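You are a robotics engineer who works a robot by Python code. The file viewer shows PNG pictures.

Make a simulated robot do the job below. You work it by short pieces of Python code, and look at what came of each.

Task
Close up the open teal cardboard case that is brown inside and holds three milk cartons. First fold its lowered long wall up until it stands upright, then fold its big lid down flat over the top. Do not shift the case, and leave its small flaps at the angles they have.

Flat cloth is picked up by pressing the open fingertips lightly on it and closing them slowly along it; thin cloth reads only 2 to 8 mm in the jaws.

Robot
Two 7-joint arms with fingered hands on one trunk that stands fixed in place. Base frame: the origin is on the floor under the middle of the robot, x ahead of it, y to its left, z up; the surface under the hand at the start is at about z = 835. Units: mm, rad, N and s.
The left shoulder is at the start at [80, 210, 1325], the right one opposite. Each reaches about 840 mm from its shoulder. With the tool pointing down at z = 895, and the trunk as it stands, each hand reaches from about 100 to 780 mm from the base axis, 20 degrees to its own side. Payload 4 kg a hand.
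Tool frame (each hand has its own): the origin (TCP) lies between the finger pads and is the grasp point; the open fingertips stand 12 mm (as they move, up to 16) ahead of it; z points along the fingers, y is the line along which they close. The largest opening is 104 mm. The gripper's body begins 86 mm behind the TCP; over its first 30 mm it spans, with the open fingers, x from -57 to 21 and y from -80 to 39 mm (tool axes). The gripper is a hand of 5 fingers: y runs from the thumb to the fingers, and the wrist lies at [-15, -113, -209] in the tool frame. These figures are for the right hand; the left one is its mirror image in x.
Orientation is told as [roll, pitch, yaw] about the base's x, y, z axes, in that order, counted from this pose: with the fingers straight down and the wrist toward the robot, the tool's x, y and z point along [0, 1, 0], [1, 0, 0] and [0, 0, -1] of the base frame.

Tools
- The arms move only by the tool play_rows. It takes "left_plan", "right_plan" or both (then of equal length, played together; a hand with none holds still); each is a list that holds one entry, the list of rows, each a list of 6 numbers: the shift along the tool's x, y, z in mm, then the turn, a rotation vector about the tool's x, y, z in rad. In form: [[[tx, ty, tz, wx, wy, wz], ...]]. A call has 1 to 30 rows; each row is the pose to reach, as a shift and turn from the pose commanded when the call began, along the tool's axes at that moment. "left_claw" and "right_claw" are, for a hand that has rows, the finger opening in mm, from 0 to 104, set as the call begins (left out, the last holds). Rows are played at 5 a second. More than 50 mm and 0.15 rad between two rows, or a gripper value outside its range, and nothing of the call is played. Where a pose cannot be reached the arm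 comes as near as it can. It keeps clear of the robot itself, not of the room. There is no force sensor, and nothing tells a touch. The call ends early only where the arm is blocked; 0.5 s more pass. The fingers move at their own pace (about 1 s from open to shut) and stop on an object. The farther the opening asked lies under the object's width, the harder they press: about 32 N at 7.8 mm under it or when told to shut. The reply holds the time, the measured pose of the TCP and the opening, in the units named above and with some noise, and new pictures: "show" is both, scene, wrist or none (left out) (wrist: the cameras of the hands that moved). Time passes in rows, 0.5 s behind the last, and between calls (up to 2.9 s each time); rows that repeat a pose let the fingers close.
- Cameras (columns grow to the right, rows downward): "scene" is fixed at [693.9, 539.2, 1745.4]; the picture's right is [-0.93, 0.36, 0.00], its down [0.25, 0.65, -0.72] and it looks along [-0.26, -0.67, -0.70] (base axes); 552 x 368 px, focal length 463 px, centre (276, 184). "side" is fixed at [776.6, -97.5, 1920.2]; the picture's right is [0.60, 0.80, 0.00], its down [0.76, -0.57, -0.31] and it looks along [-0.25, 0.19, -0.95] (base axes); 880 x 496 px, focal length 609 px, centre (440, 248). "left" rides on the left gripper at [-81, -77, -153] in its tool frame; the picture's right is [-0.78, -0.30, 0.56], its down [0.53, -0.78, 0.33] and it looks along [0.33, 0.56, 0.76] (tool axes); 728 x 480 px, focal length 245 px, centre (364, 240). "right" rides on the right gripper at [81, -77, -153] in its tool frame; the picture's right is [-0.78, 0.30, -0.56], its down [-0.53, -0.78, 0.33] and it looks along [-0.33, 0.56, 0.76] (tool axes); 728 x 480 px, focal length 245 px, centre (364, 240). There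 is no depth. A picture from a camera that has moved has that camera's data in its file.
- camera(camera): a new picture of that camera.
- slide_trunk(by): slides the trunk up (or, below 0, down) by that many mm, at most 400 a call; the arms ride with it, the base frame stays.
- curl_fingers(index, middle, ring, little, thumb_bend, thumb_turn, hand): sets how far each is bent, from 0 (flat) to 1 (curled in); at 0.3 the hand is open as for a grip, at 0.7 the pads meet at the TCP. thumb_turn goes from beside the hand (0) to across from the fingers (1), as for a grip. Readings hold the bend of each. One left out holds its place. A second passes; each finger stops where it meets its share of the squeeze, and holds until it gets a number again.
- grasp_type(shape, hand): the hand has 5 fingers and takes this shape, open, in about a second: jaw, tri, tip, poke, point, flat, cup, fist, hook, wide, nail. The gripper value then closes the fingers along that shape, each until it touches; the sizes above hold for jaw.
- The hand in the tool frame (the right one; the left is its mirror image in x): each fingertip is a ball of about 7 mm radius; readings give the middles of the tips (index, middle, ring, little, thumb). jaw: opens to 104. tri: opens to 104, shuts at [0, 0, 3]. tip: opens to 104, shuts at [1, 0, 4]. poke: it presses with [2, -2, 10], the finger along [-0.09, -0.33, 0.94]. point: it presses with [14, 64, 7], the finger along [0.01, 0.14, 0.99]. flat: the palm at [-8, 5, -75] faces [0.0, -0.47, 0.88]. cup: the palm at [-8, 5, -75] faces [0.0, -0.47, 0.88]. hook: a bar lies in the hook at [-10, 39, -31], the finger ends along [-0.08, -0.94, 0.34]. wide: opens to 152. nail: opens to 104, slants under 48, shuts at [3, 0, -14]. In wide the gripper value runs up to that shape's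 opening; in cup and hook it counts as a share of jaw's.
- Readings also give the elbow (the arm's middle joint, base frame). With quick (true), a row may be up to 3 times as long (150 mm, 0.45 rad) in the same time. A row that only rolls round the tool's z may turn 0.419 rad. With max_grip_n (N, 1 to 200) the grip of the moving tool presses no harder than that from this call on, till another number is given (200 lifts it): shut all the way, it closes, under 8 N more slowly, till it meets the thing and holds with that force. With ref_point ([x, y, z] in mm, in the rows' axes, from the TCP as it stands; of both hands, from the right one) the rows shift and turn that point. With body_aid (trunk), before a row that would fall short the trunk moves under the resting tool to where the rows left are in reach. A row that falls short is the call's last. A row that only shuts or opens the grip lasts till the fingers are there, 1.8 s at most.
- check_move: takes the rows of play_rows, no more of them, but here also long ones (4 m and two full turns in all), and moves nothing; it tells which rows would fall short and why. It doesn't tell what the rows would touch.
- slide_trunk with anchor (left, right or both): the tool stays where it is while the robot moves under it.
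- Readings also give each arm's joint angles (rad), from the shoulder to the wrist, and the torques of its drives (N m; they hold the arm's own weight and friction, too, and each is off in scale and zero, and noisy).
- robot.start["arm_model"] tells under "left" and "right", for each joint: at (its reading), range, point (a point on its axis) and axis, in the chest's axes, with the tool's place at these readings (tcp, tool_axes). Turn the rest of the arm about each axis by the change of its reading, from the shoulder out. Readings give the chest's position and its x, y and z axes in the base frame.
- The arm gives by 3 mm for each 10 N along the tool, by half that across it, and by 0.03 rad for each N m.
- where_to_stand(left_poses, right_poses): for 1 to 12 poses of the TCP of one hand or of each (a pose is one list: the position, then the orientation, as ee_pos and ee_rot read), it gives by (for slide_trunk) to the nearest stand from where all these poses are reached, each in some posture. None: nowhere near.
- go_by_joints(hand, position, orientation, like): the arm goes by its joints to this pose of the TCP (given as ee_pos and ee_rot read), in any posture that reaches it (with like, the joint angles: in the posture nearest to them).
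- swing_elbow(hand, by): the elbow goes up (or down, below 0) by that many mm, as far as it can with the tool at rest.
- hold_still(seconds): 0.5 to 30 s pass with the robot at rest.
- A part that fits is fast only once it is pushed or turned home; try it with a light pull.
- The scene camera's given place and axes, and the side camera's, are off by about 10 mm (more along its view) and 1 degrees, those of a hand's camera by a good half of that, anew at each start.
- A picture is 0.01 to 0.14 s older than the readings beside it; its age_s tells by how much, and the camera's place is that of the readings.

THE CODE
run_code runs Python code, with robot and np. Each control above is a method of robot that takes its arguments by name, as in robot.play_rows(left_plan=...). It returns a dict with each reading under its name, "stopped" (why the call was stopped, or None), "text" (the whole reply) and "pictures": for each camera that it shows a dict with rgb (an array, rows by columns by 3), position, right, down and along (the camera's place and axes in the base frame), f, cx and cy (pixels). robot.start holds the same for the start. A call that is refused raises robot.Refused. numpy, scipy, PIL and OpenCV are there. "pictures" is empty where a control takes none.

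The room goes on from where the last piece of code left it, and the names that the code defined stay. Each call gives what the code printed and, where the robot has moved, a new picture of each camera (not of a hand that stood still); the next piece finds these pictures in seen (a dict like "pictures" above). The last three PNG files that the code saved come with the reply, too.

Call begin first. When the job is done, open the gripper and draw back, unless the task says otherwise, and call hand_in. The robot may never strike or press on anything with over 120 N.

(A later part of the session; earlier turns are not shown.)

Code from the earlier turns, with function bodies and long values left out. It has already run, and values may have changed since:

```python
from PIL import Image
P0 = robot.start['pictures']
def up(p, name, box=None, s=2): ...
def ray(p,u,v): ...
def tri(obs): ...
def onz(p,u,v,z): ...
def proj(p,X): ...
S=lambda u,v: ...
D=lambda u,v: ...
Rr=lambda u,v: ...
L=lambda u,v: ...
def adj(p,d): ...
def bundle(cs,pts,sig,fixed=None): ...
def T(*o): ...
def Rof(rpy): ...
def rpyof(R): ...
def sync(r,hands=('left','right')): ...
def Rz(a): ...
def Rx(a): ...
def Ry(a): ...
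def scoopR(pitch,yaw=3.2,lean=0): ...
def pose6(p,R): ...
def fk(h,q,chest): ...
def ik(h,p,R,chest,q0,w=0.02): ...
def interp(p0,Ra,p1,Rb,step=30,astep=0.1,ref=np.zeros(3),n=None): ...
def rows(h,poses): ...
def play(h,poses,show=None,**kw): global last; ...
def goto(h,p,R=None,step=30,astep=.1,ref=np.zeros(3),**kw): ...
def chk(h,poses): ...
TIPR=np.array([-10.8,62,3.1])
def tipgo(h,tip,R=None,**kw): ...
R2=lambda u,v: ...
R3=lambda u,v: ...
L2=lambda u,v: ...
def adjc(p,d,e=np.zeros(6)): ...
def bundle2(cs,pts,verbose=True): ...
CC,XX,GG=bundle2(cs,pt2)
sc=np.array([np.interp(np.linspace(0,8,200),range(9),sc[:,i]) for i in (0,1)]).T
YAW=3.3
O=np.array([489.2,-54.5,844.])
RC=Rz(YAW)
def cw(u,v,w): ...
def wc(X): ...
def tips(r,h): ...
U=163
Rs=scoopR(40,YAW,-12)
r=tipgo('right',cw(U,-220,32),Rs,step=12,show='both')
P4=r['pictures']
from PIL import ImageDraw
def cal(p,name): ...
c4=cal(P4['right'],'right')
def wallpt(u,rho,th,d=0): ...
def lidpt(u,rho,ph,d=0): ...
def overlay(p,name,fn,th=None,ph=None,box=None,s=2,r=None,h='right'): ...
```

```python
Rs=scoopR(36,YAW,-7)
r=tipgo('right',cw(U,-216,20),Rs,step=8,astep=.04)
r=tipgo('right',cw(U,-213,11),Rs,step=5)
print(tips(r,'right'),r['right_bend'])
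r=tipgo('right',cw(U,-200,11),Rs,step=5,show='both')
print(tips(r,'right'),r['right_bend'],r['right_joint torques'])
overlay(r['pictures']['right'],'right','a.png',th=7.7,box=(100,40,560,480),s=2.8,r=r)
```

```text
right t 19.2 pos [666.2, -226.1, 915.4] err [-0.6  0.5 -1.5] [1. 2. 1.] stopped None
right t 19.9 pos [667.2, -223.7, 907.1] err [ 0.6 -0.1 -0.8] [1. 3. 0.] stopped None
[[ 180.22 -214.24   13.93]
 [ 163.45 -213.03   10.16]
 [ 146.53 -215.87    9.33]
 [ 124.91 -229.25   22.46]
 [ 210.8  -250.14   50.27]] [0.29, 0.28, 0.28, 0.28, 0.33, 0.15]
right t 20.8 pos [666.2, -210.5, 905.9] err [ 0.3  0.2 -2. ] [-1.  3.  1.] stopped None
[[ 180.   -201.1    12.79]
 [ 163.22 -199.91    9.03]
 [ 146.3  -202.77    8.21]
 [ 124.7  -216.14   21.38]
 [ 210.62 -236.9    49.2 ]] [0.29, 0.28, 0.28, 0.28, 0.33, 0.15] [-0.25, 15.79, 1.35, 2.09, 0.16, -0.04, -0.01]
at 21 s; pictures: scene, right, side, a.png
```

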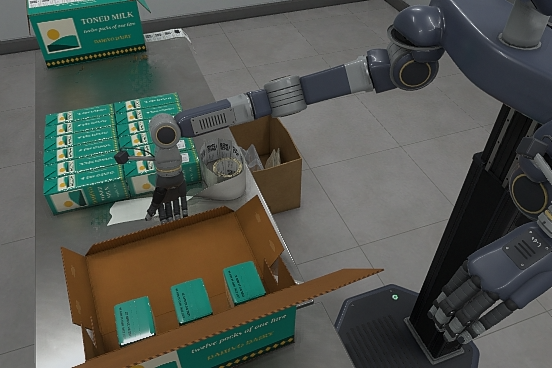

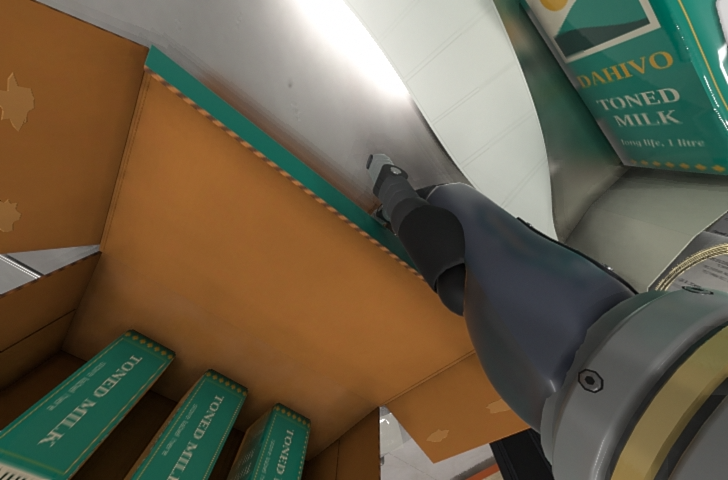

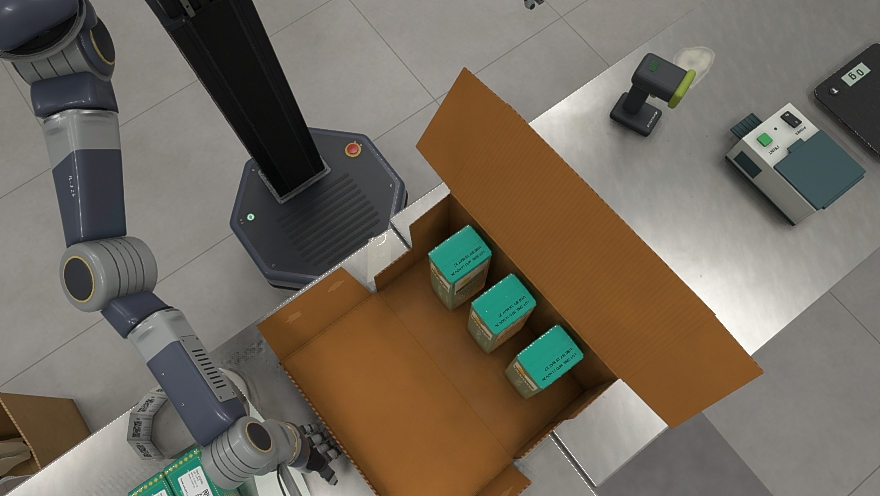

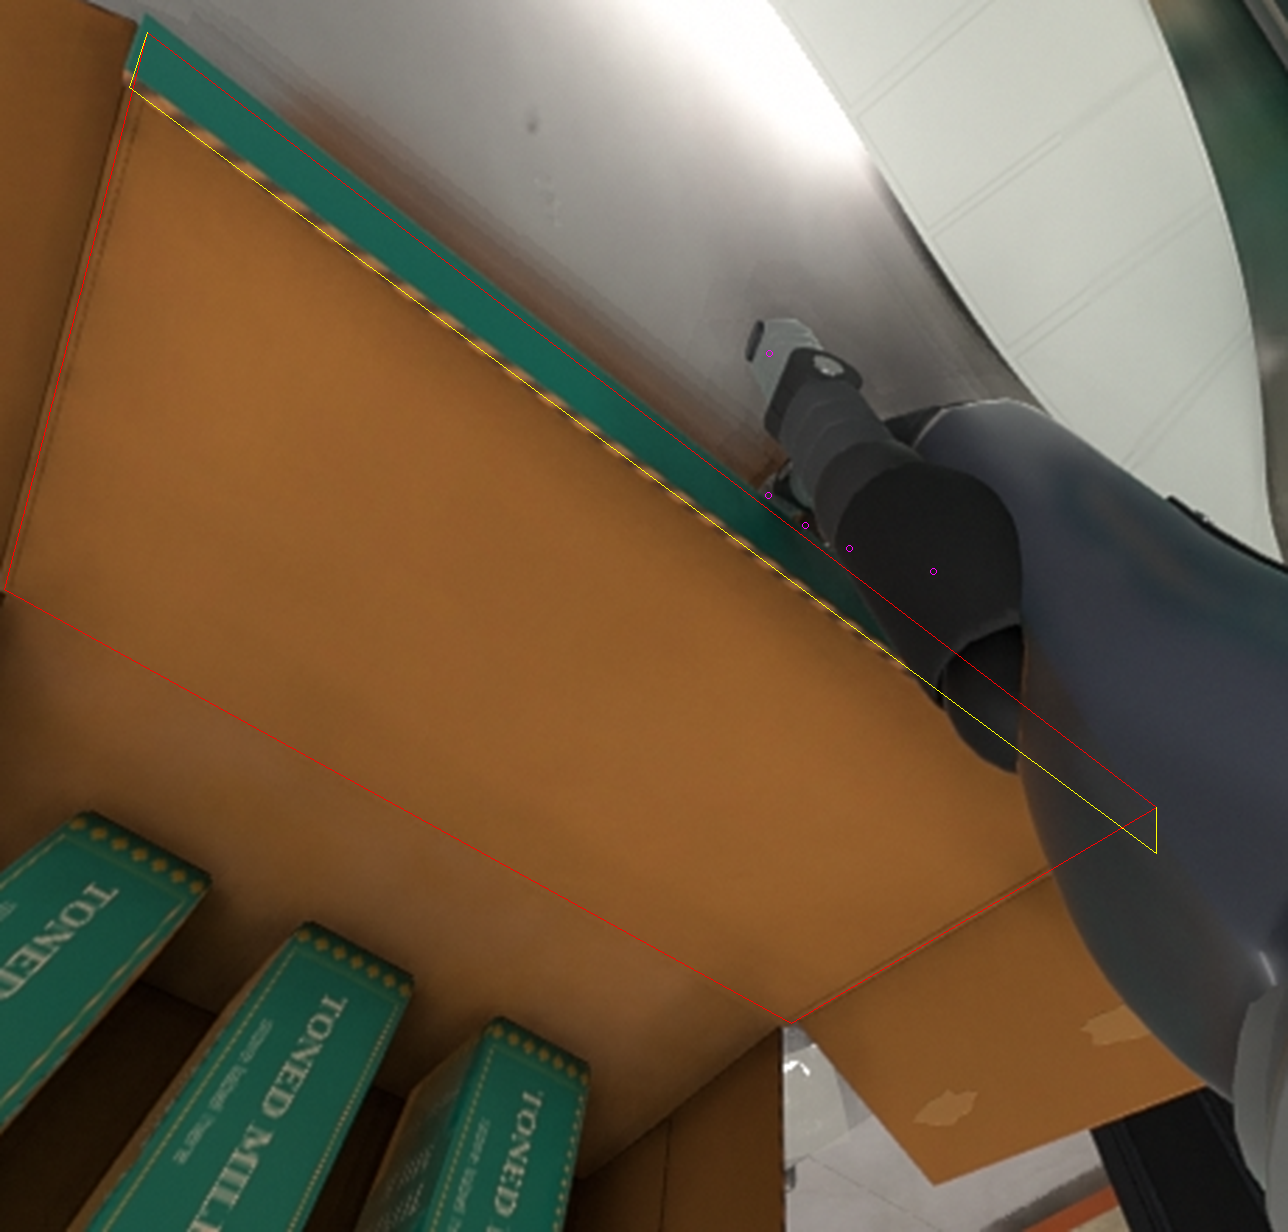

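```python
def tp(h,tip,R):
    ref=TIPR*([1,1,1] if h=='right' else [-1,1,1]);return (np.array(tip)-R@ref,R)
ps=[tp('right',cw(U,-196,12),Rs),tp('right',cw(U,-193,14),Rs),tp('right',cw(U,-191,18),Rs)]
for a in np.arange(7,21.1,2):
    ps.append(tp('right',wallpt(U,191-(a-7)*0.25,a),scoopR(36-(a-7)*.4,YAW,-7)))
r=play('right',ps,show='both')
print(tips(r,'right'),r['right_bend'],r['right_joint torques'])
overlay(r['pictures']['right'],'right','a.png',th=25,box=(0,0,560,480),s=2.2,r=r)
overlay(r['pictures']['scene'],'scene','b.png',th=25,ph=129,box=(30,150,400,368),s=3.5,r=r)
```

```text
right t 23.5 pos [663.7, -190.5, 964.8] err [-0.7  0.5 -2.3] [-2.  6.  4.] stopped None
[[ 178.17 -168.33   74.9 ]
 [ 162.14 -174.64   64.93]
 [ 145.26 -177.65   63.88]
 [ 123.9  -192.52   75.77]
 [ 210.21 -214.62  101.24]] [0.35, 0.28, 0.28, 0.28, 0.33, 0.15] [-0.5, 16.44, 2.09, 2.49, 0.44, -0.11, -0.1]
at 23 s; pictures: scene, right, side, a.png, b.png
```

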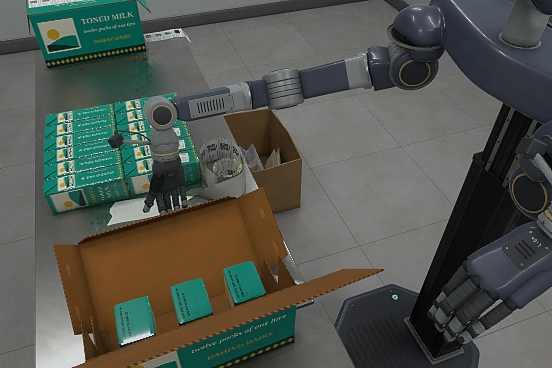

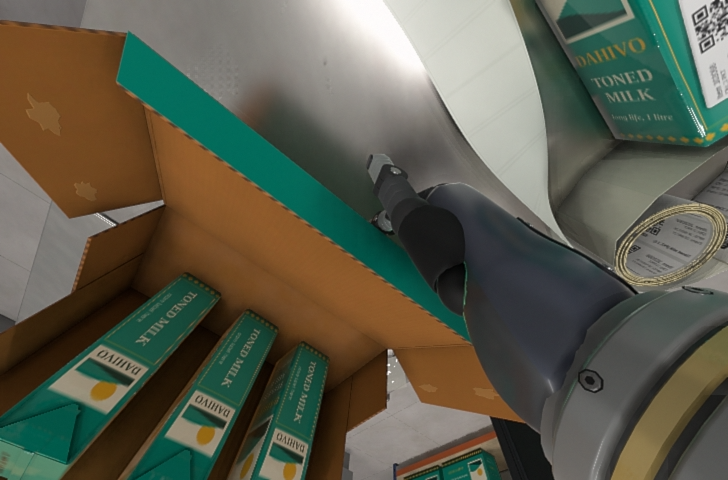

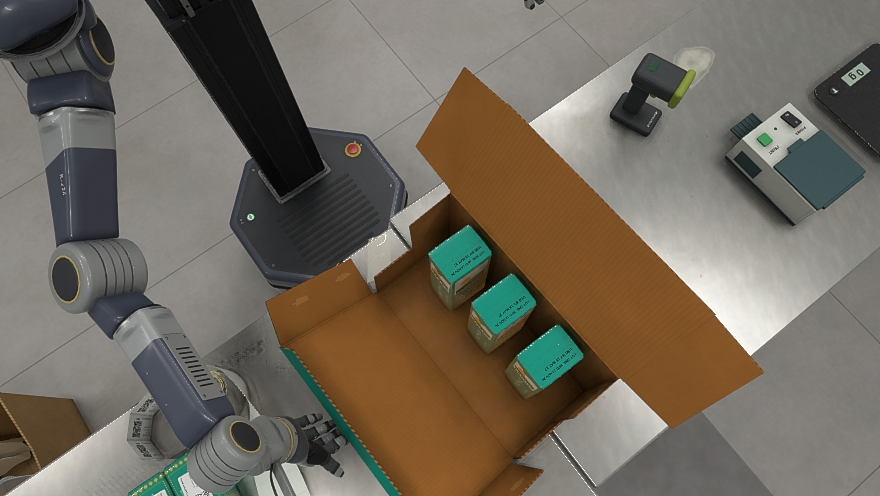

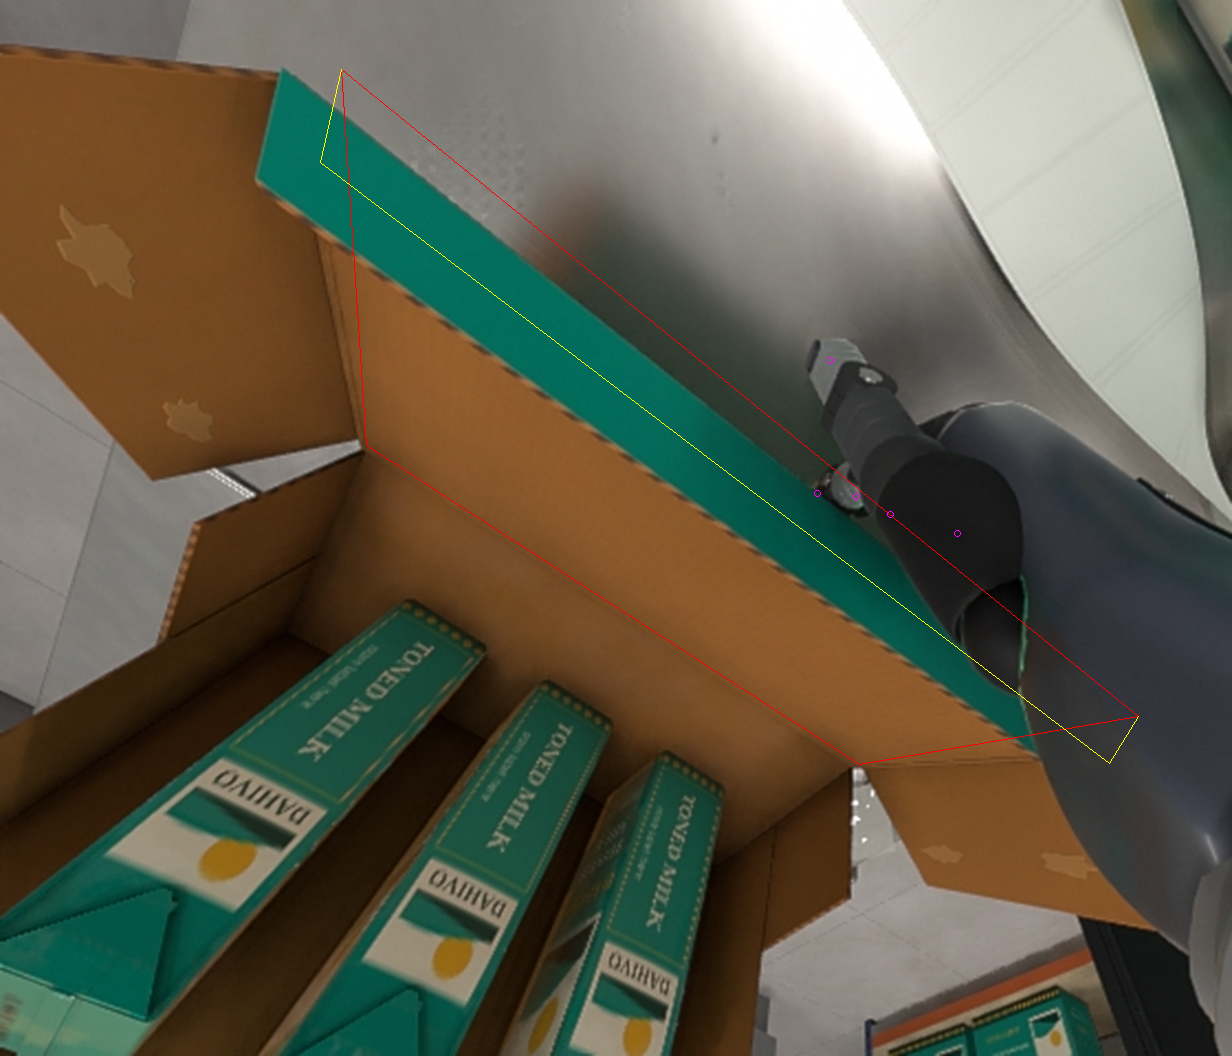

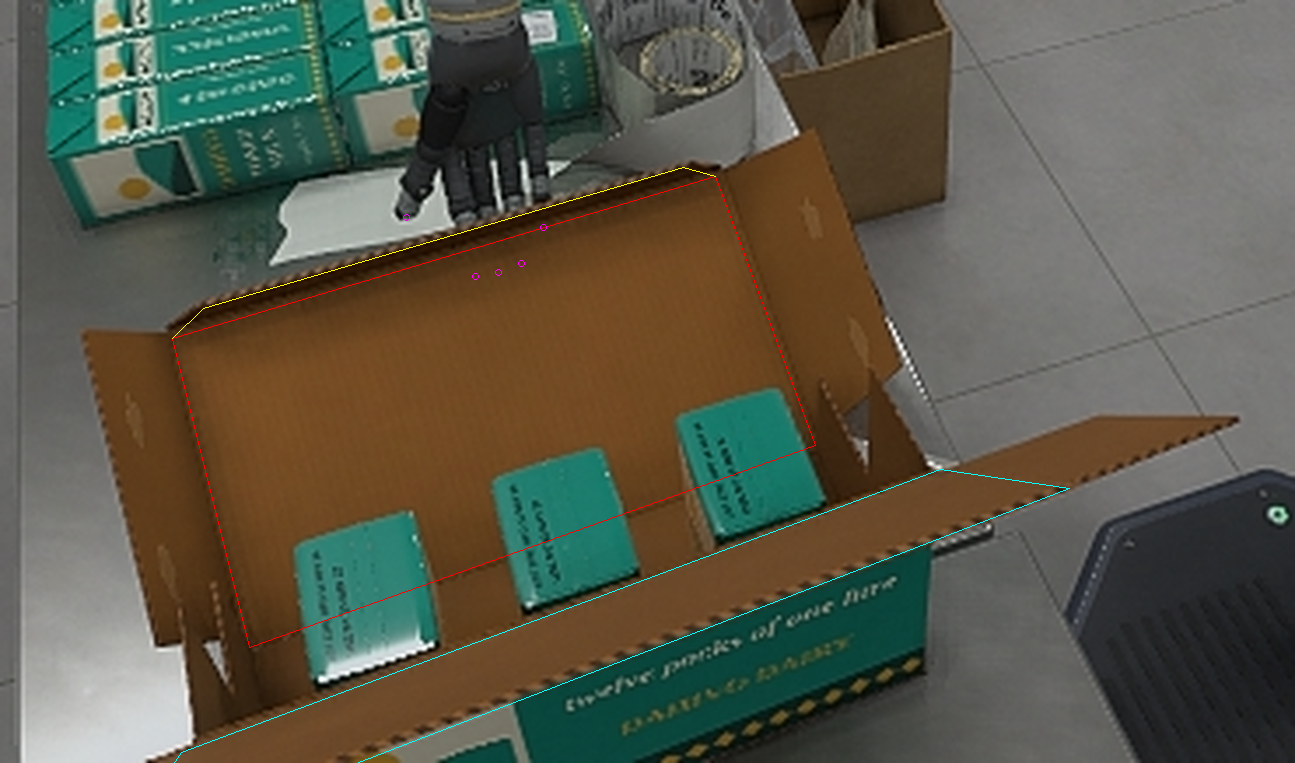

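```python
def fitang(p,name,fn,uv,lo=0,hi=140):
    c=cal(p,name);A=np.arange(lo,hi,.1);e=[np.linalg.norm(proj(c,fn(a))-uv) for a in A];i=int(np.argmin(e));return round(A[i],1),round(e[i],1)
print(fitang(r['pictures']['right'],'right',lambda a:wallpt(371,205,a,-2),(281/2.2,68/2.2)))
print(fitang(r['pictures']['side'],'side',lambda a:wallpt(-2,203,a),(281,348)))
ps=[]
for a in np.arange(23,55.1,2):
    ps.append(tp('right',wallpt(U,187.5-(a-21)*0.25,a),scoopR(30,YAW,-7)))
chk('right',ps)
r=play('right',ps,show='both')
print(tips(r,'right'),r['right_bend'],r['right_joint torques'],r['right_joint angles'])
overlay(r['pictures']['side'],'side','a.png',th=60,ph=129,box=(230,140,700,496),s=2.8,r=r)
```

```text
(np.float64(30.3), np.float64(0.3))
Traceback (most recent call last):
  File "code16", line 5, in <module>
    print(fitang(r['pictures']['side'],'side',lambda a:wallpt(-2,203,a),(281,348)))
                 ~~~~~~~~~~~~~^^^^^^^^
KeyError: 'side'
at 23 s; pictures: none, as the robot has not moved
```

```python
print(fitang(seen['side'],'side',lambda a:wallpt(-2,203,a),(281,348)) if 'side' in seen else None)
ps=[]
for a in np.arange(23,55.1,2):
    ps.append(tp('right',wallpt(U,187.5-(a-21)*0.25,a),scoopR(30,YAW,-7)))
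chk('right',ps)
r=play('right',ps,show='both')
print(tips(r,'right'),r['right_bend'],r['right_joint torques'],r['right_joint angles'])
def shot(n): return robot.camera(camera=n)['pictures'][n]
sd=shot('side')
overlay(sd,'side','a.png',th=61,ph=129,box=(230,140,700,496),s=2.8,r=r)
```

```text
(np.float64(29.5), np.float64(0.7))
every row is in reach
right fingertips at the last pose, as now bent (base frame): [[673.0, -140.0, 999.0], [657.0, -147.0, 989.0], [640.0, -152.0, 988.0], [621.0, -168.0, 1000.0], [707.0, -185.0, 1026.0]]
right t 27.4 pos [659.4, -117.3, 1045.2] err [-0.8  1.8 -1.6] [-2.  5.  4.] stopped None
[[ 179.17 -102.96  147.66]
 [ 161.77 -101.01  144.08]
 [ 145.27 -103.91  144.03]
 [ 123.9  -118.9   155.78]
 [ 210.21 -141.12  181.19]] [0.27, 0.28, 0.28, 0.28, 0.33, 0.15] [-0.26, 15.63, 2.63, 1.97, 0.5, 0.1, -0.02] [0.367, 1.367, -0.984, 0.724, 1.36, -1.588, 1.761]
at 27 s; pictures: scene, right, side, a.png
```

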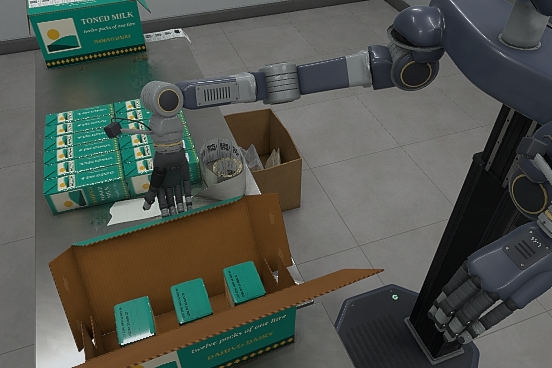

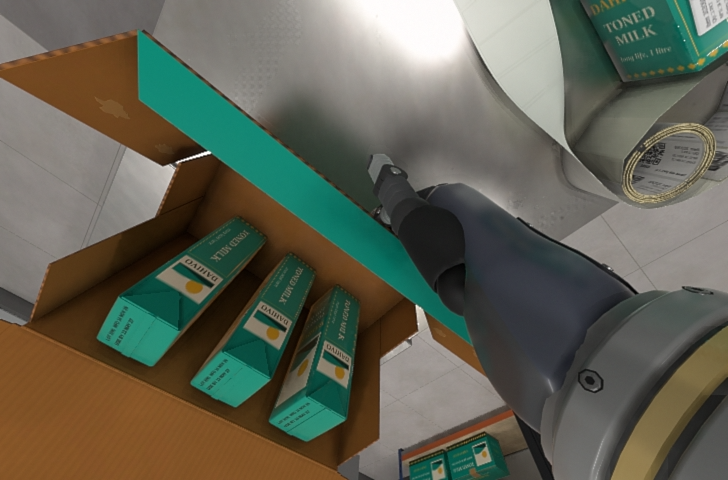

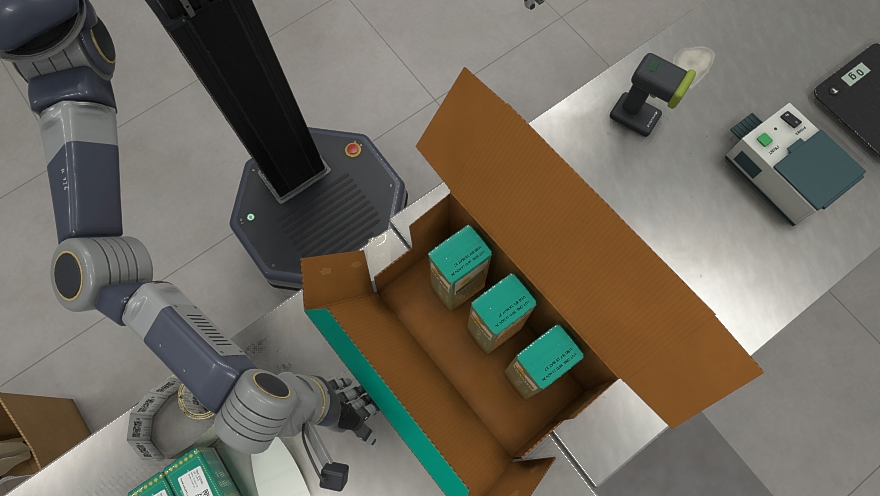

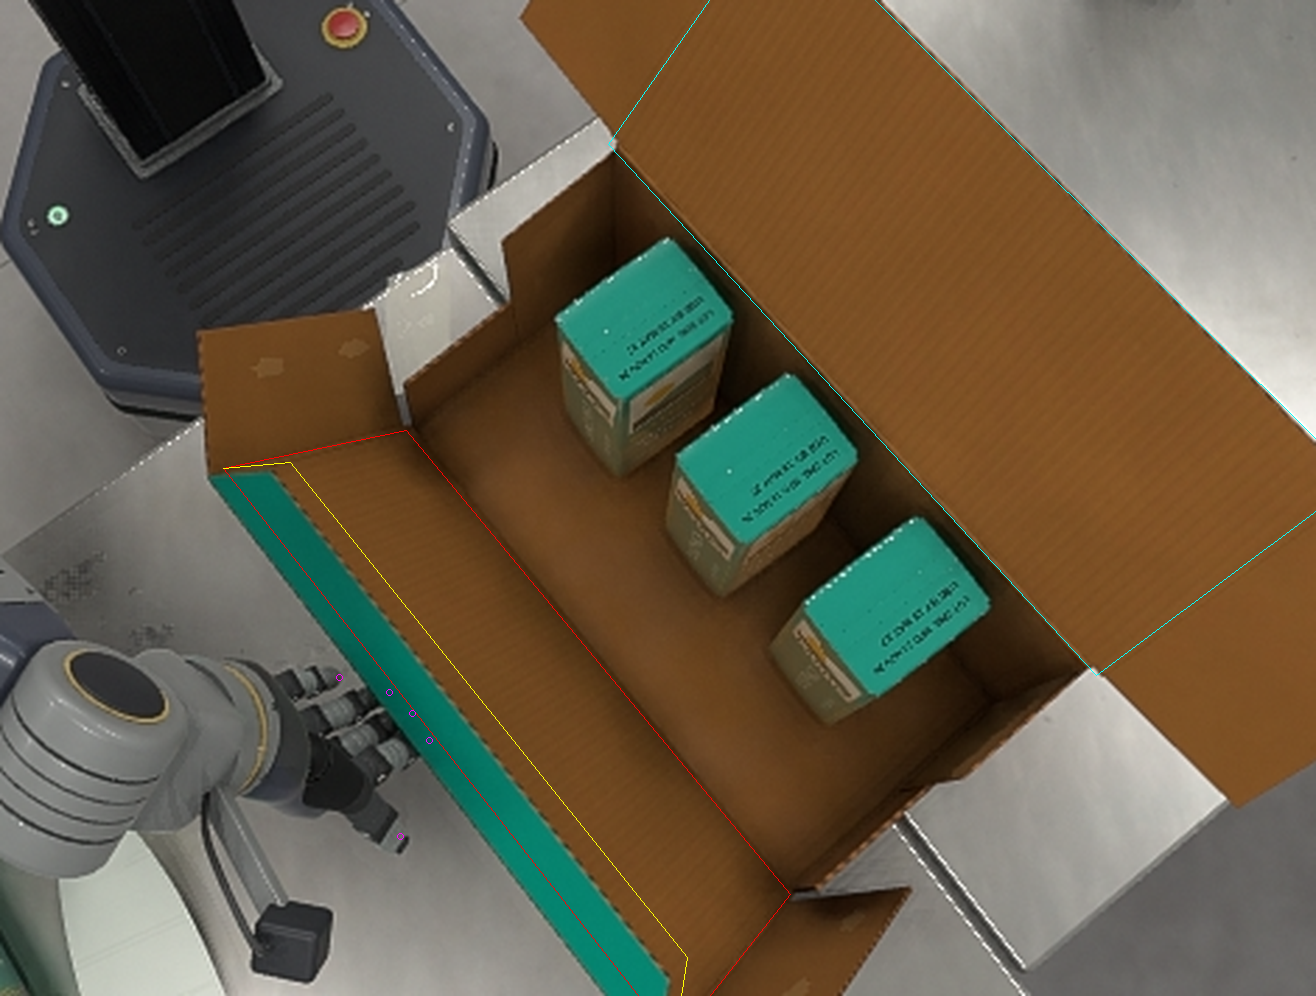

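```python
print(fitang(r['pictures']['right'],'right',lambda a:wallpt(371,205,a,-2),(140,30)), fitang(sd,'side',lambda a:wallpt(-2,203,a),(305,310)))
ps=[tp('right',wallpt(U,179,a),scoopR(30,YAW,-7)) for a in np.arange(57,81.1,2)]
chk('right',ps)
r=play('right',ps,show='both')
print(tips(r,'right'),r['right_bend'],r['right_joint torques'],r['right_joint angles'])
sd=shot('side');lf=shot('left')
overlay(sd,'side','a.png',th=84,ph=129,box=(230,140,700,496),s=2.8,r=r)
overlay(lf,'left','b.png',th=84,ph=129,box=(300,0,728,260),s=3)
```

```text
(np.float64(58.3), np.float64(4.5)) (np.float64(58.5), np.float64(0.6))
every row is in reach
right fingertips at the last pose, as now bent (base frame): [[671.0, -73.0, 1022.0], [652.0, -73.0, 1019.0], [636.0, -77.0, 1018.0], [616.0, -93.0, 1030.0], [703.0, -111.0, 1056.0]]
right t 31.2 pos [655.9, -45.9, 1077.1] err [ 0.  -1.3  0.2] [0. 5. 5.] stopped None
[[179.83 -31.35 179.49]
 [162.   -29.54 176.06]
 [145.93 -32.34 175.86]
 [124.58 -47.37 187.58]
 [210.9  -69.54 212.95]] [0.28, 0.28, 0.28, 0.28, 0.33, 0.16] [0.11, 15.18, 2.48, 2.38, 0.18, 0.04, -0.04] [0.243, 1.415, -0.986, 0.75, 1.363, -1.585, 1.918]
at 31 s; pictures: scene, right, side, a.png, b.png
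```

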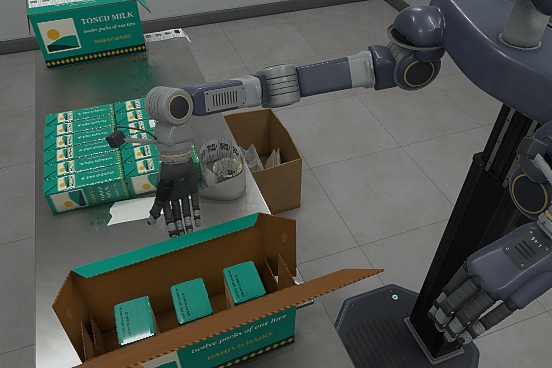

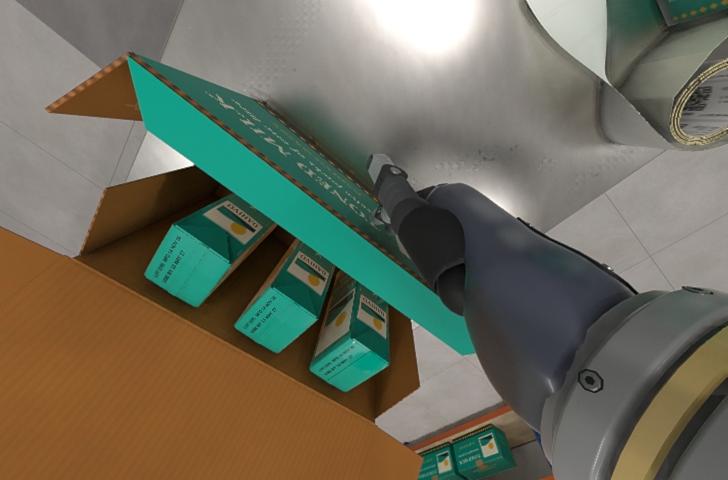

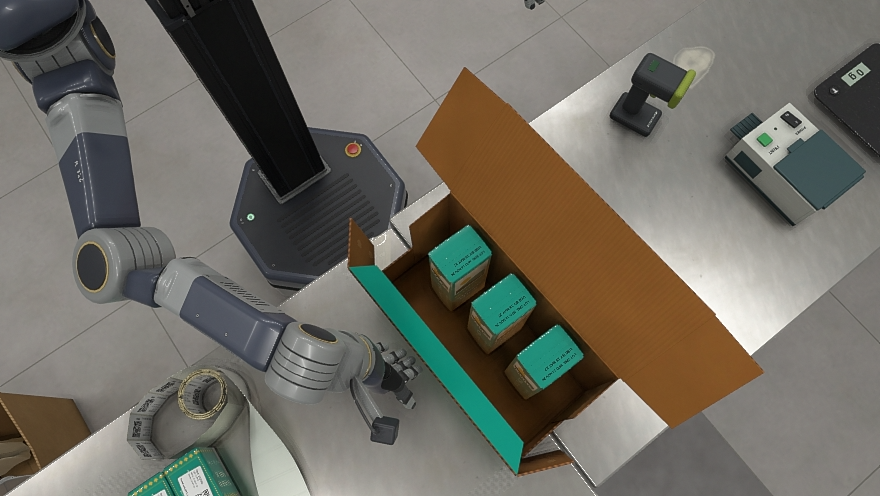

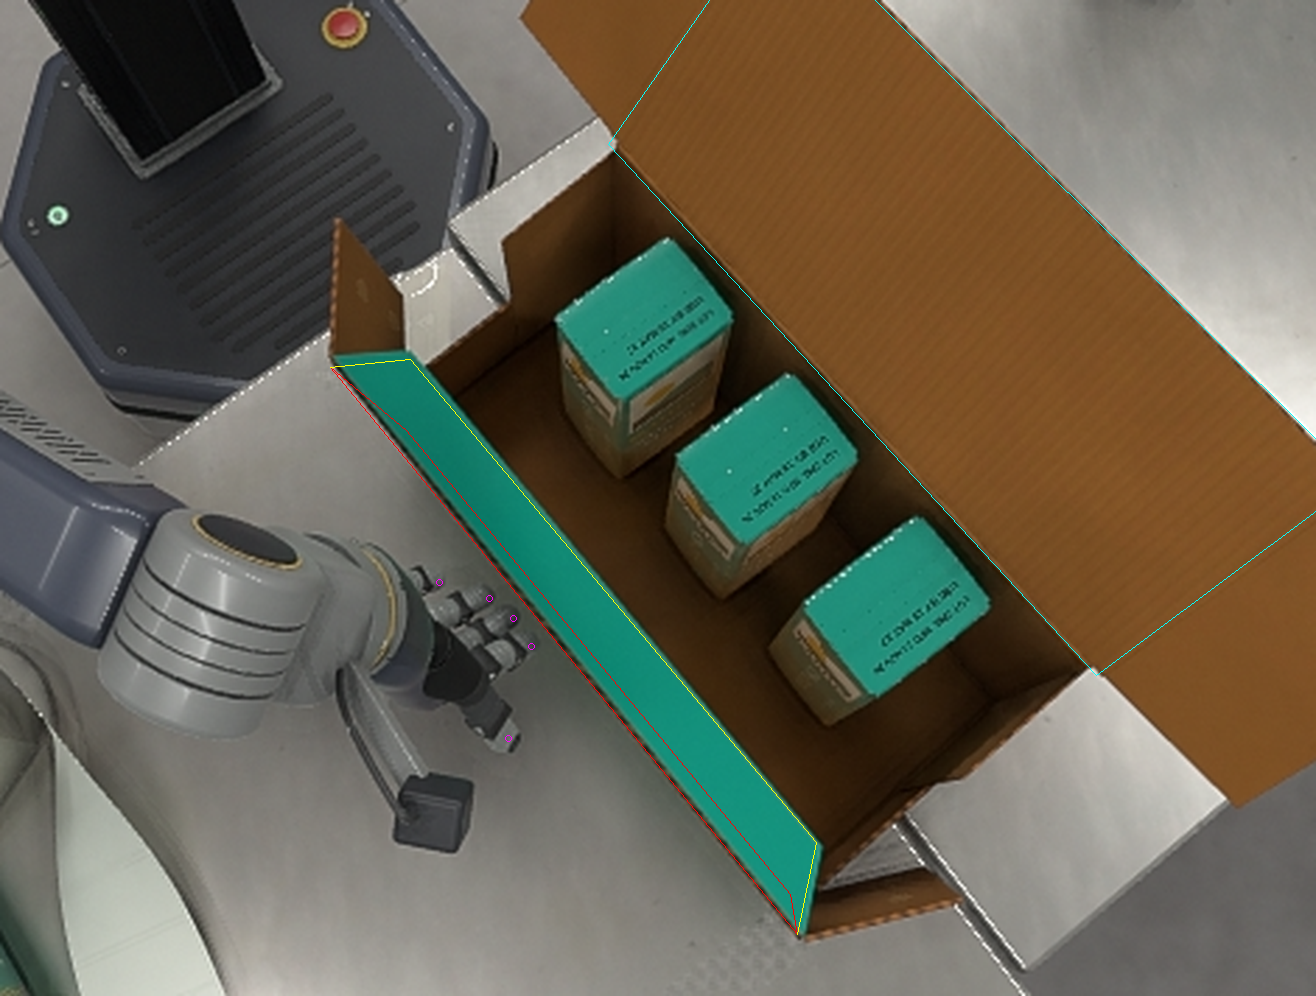

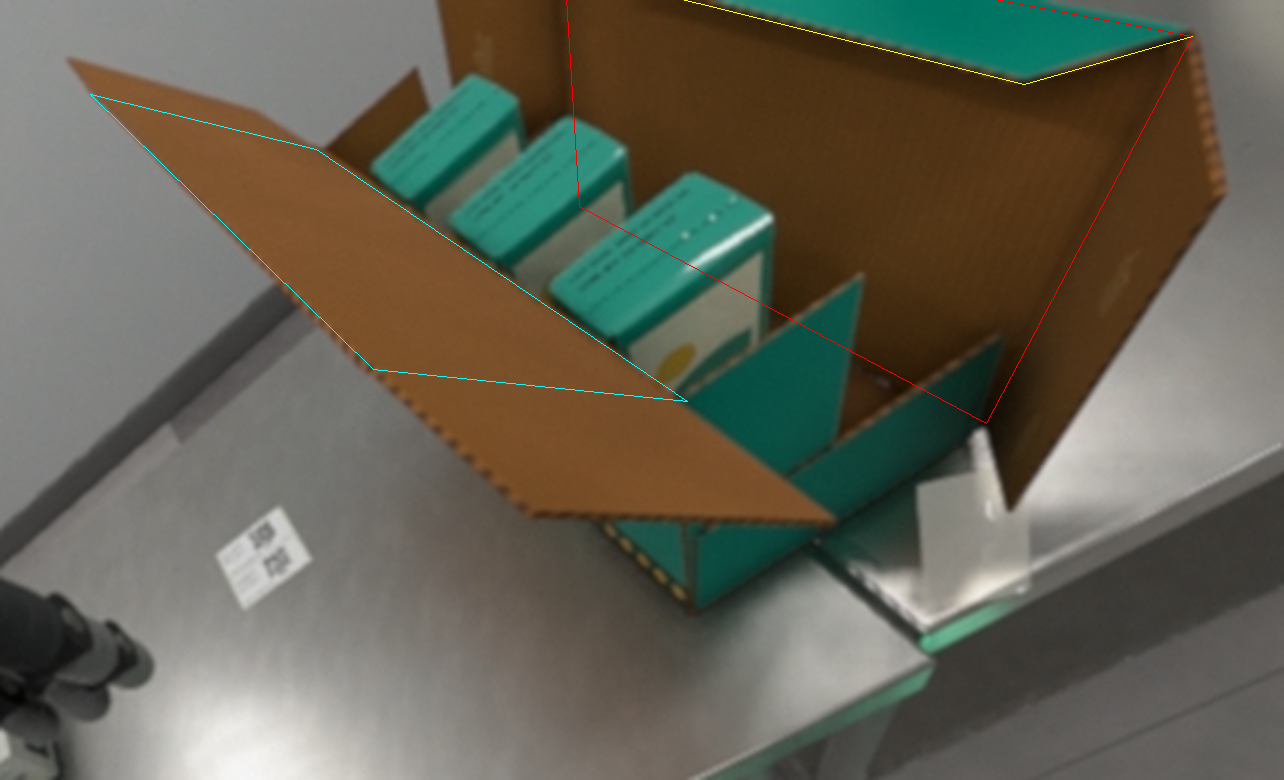

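```python
ps=[tp('right',wallpt(U,179,a),scoopR(30,YAW,-7)) for a in np.arange(82,87.1,1)]
r=play('right',ps,show='both')
print(tips(r,'right'),r['right_bend'],r['right_joint torques'])
sd=shot('side')
overlay(sd,'side','a.png',th=90,ph=129,box=(320,160,640,496),s=3.2,r=r)
r=tipgo('right',cw(U,-35,179),step=6)
robot.hold_still(seconds=1.5)
sd2=shot('side');lf=shot('left')
overlay(sd2,'side','b.png',th=90,ph=129,box=(320,160,640,496),s=3.2,r=r)
overlay(lf,'left','c.png',th=90,ph=129,box=(300,0,728,260),s=3)
```

```text
right t 32.9 pos [655.6, -26.3, 1077.1] err [ 0.8 -0.3 -1.8] [0. 5. 4.] stopped None
[[181.67 -10.57 178.91]
 [164.39  -8.79 178.49]
 [146.69 -12.73 175.87]
 [125.33 -27.74 187.6 ]
 [211.64 -50.01 212.94]] [0.28, 0.29, 0.28, 0.28, 0.33, 0.16] [-0.11, 15.7, 2.68, 1.84, 0.28, 0.18, 0.04]
right t 34.4 pos [655.9, -51.1, 1076.7] err [-0.4  0.5 -2.4] [0. 5. 6.] stopped None
at 36 s; pictures: scene, right, side, a.png, b.png, c.png
```

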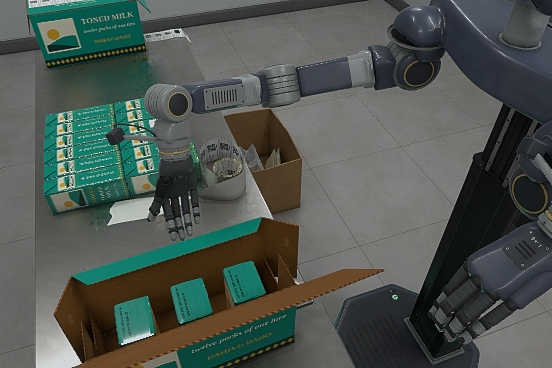

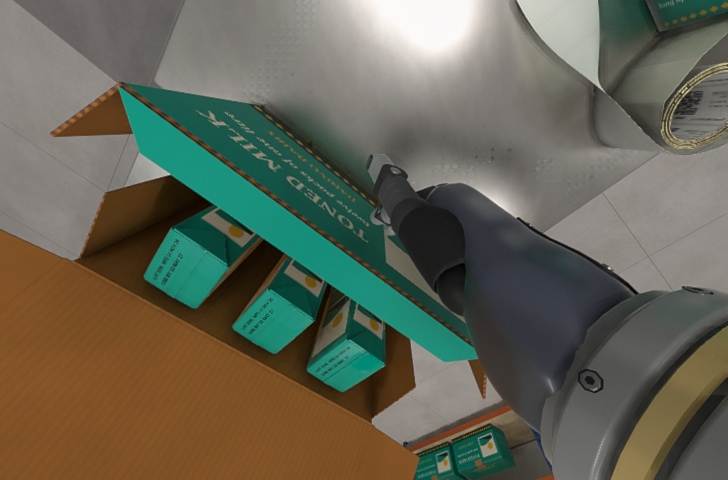

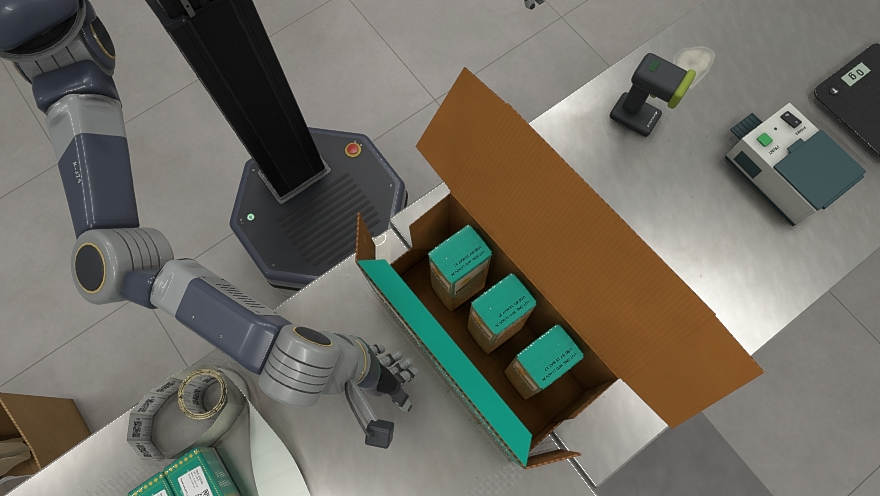

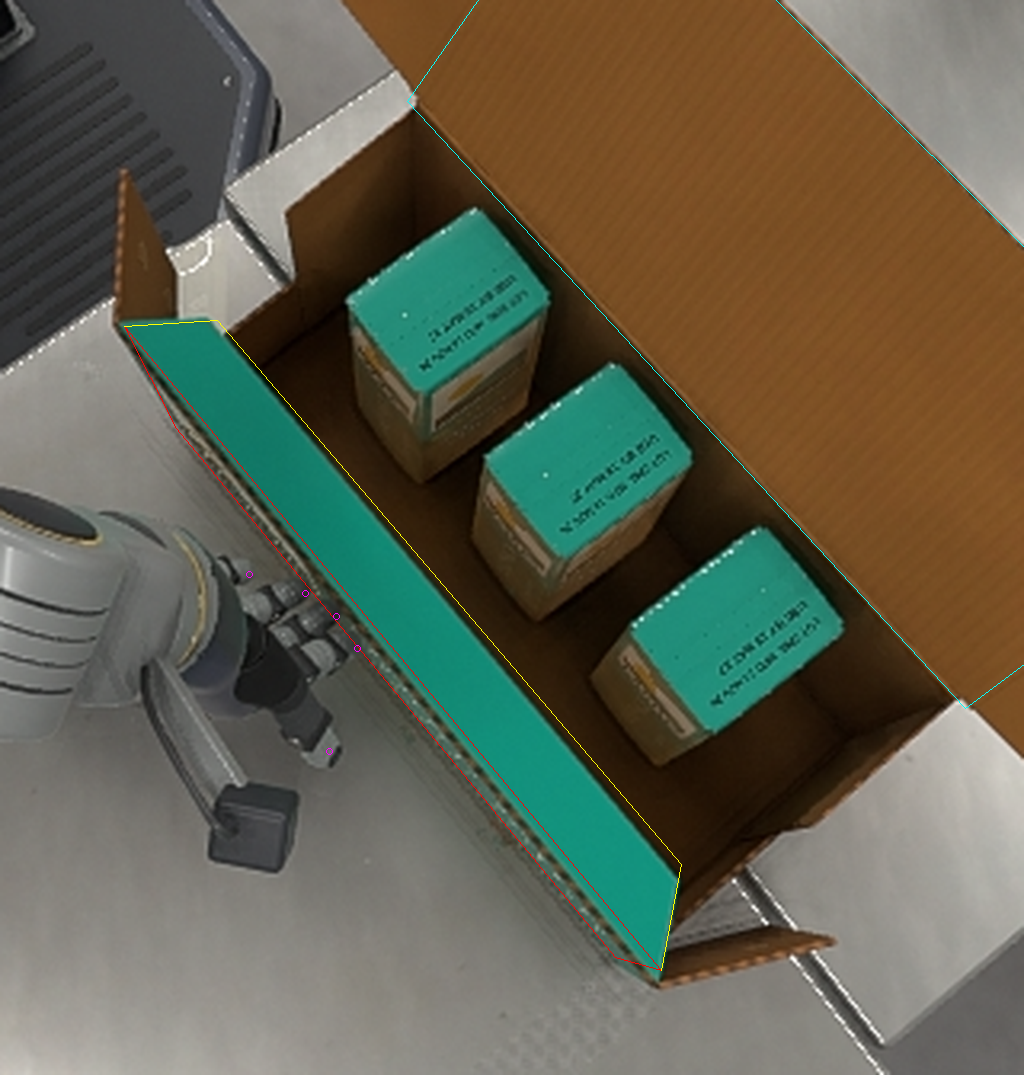

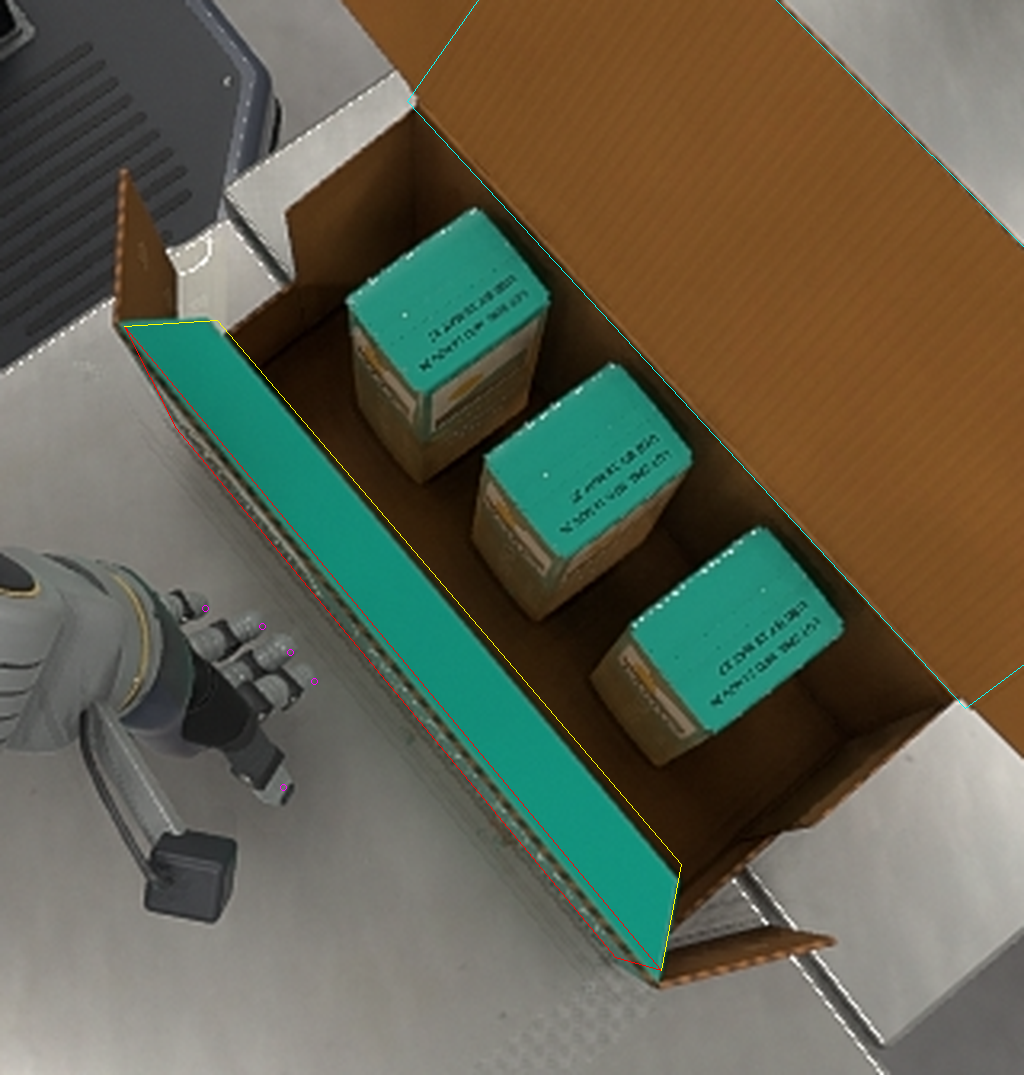

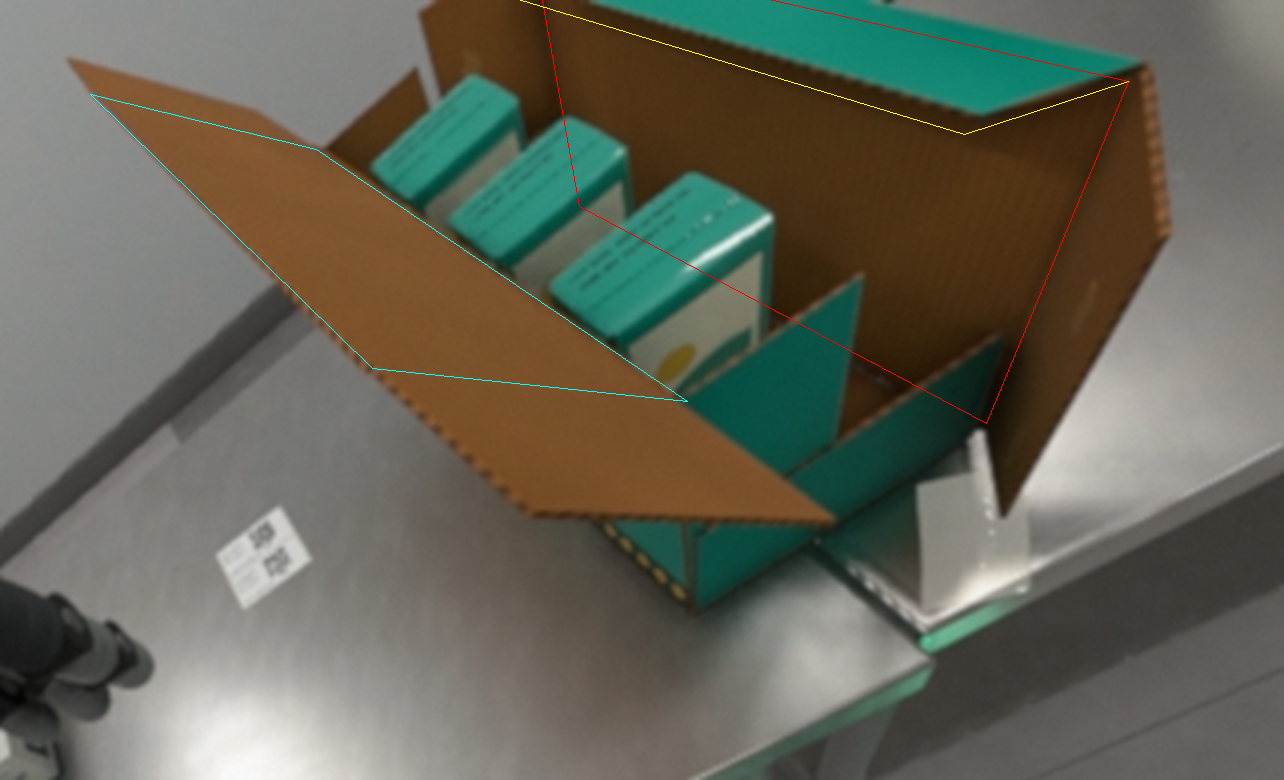

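```python
rw=shot('right');scn=shot('scene')
up(rw,'a.png',(30,50,330,300),4)
up(scn,'b.png',(40,200,320,368),4.5)
import cv2
def shift(a,b,box):
    g=lambda p:cv2.cvtColor(p['rgb'].astype(np.uint8),cv2.COLOR_RGB2GRAY).astype(np.float32)[box[1]:box[3],box[0]:box[2]]
    A,B=g(a),g(b);return np.round(cv2.phaseCorrelate(A,B,cv2.createHanningWindow(A.shape[::-1],cv2.CV_32F))[0],2)
print(shift(P0['scene'],scn,(170,310,300,366)),shift(P0['side'],sd2,(400,50,520,210)),shift(P0['side'],sd2,(600,300,780,440)))
for uv,u in (((356.9,261.3),-2),((348.2,267.1),-2),((525.3,468.4),374),((515.7,475.7),374)): print(fitang(sd2,'side',lambda a:wallpt(u,203,a),uv))
print('near',wc(tri([(cal(sd2,'side'),356.9,261.3),(cal(lf,'left'),300+1147/3,63/3)])[0]))
print('far',wc(tri([(cal(sd2,'side'),525.3,468.4),(cal(rw,'right'),119,84)])[0]))
```

```text
[0.55 0.09] [ 0.18 -0.24] [ 0.11 -0.07]
(np.float64(89.5), np.float64(0.6))
(np.float64(85.2), np.float64(1.5))
(np.float64(88.3), np.float64(0.3))
(np.float64(83.8), np.float64(1.4))
near [ -1.62  -2.11 207.9 ]
far [372.69  -5.66 207.8 ]
at 36 s; pictures: a.png, b.png
```

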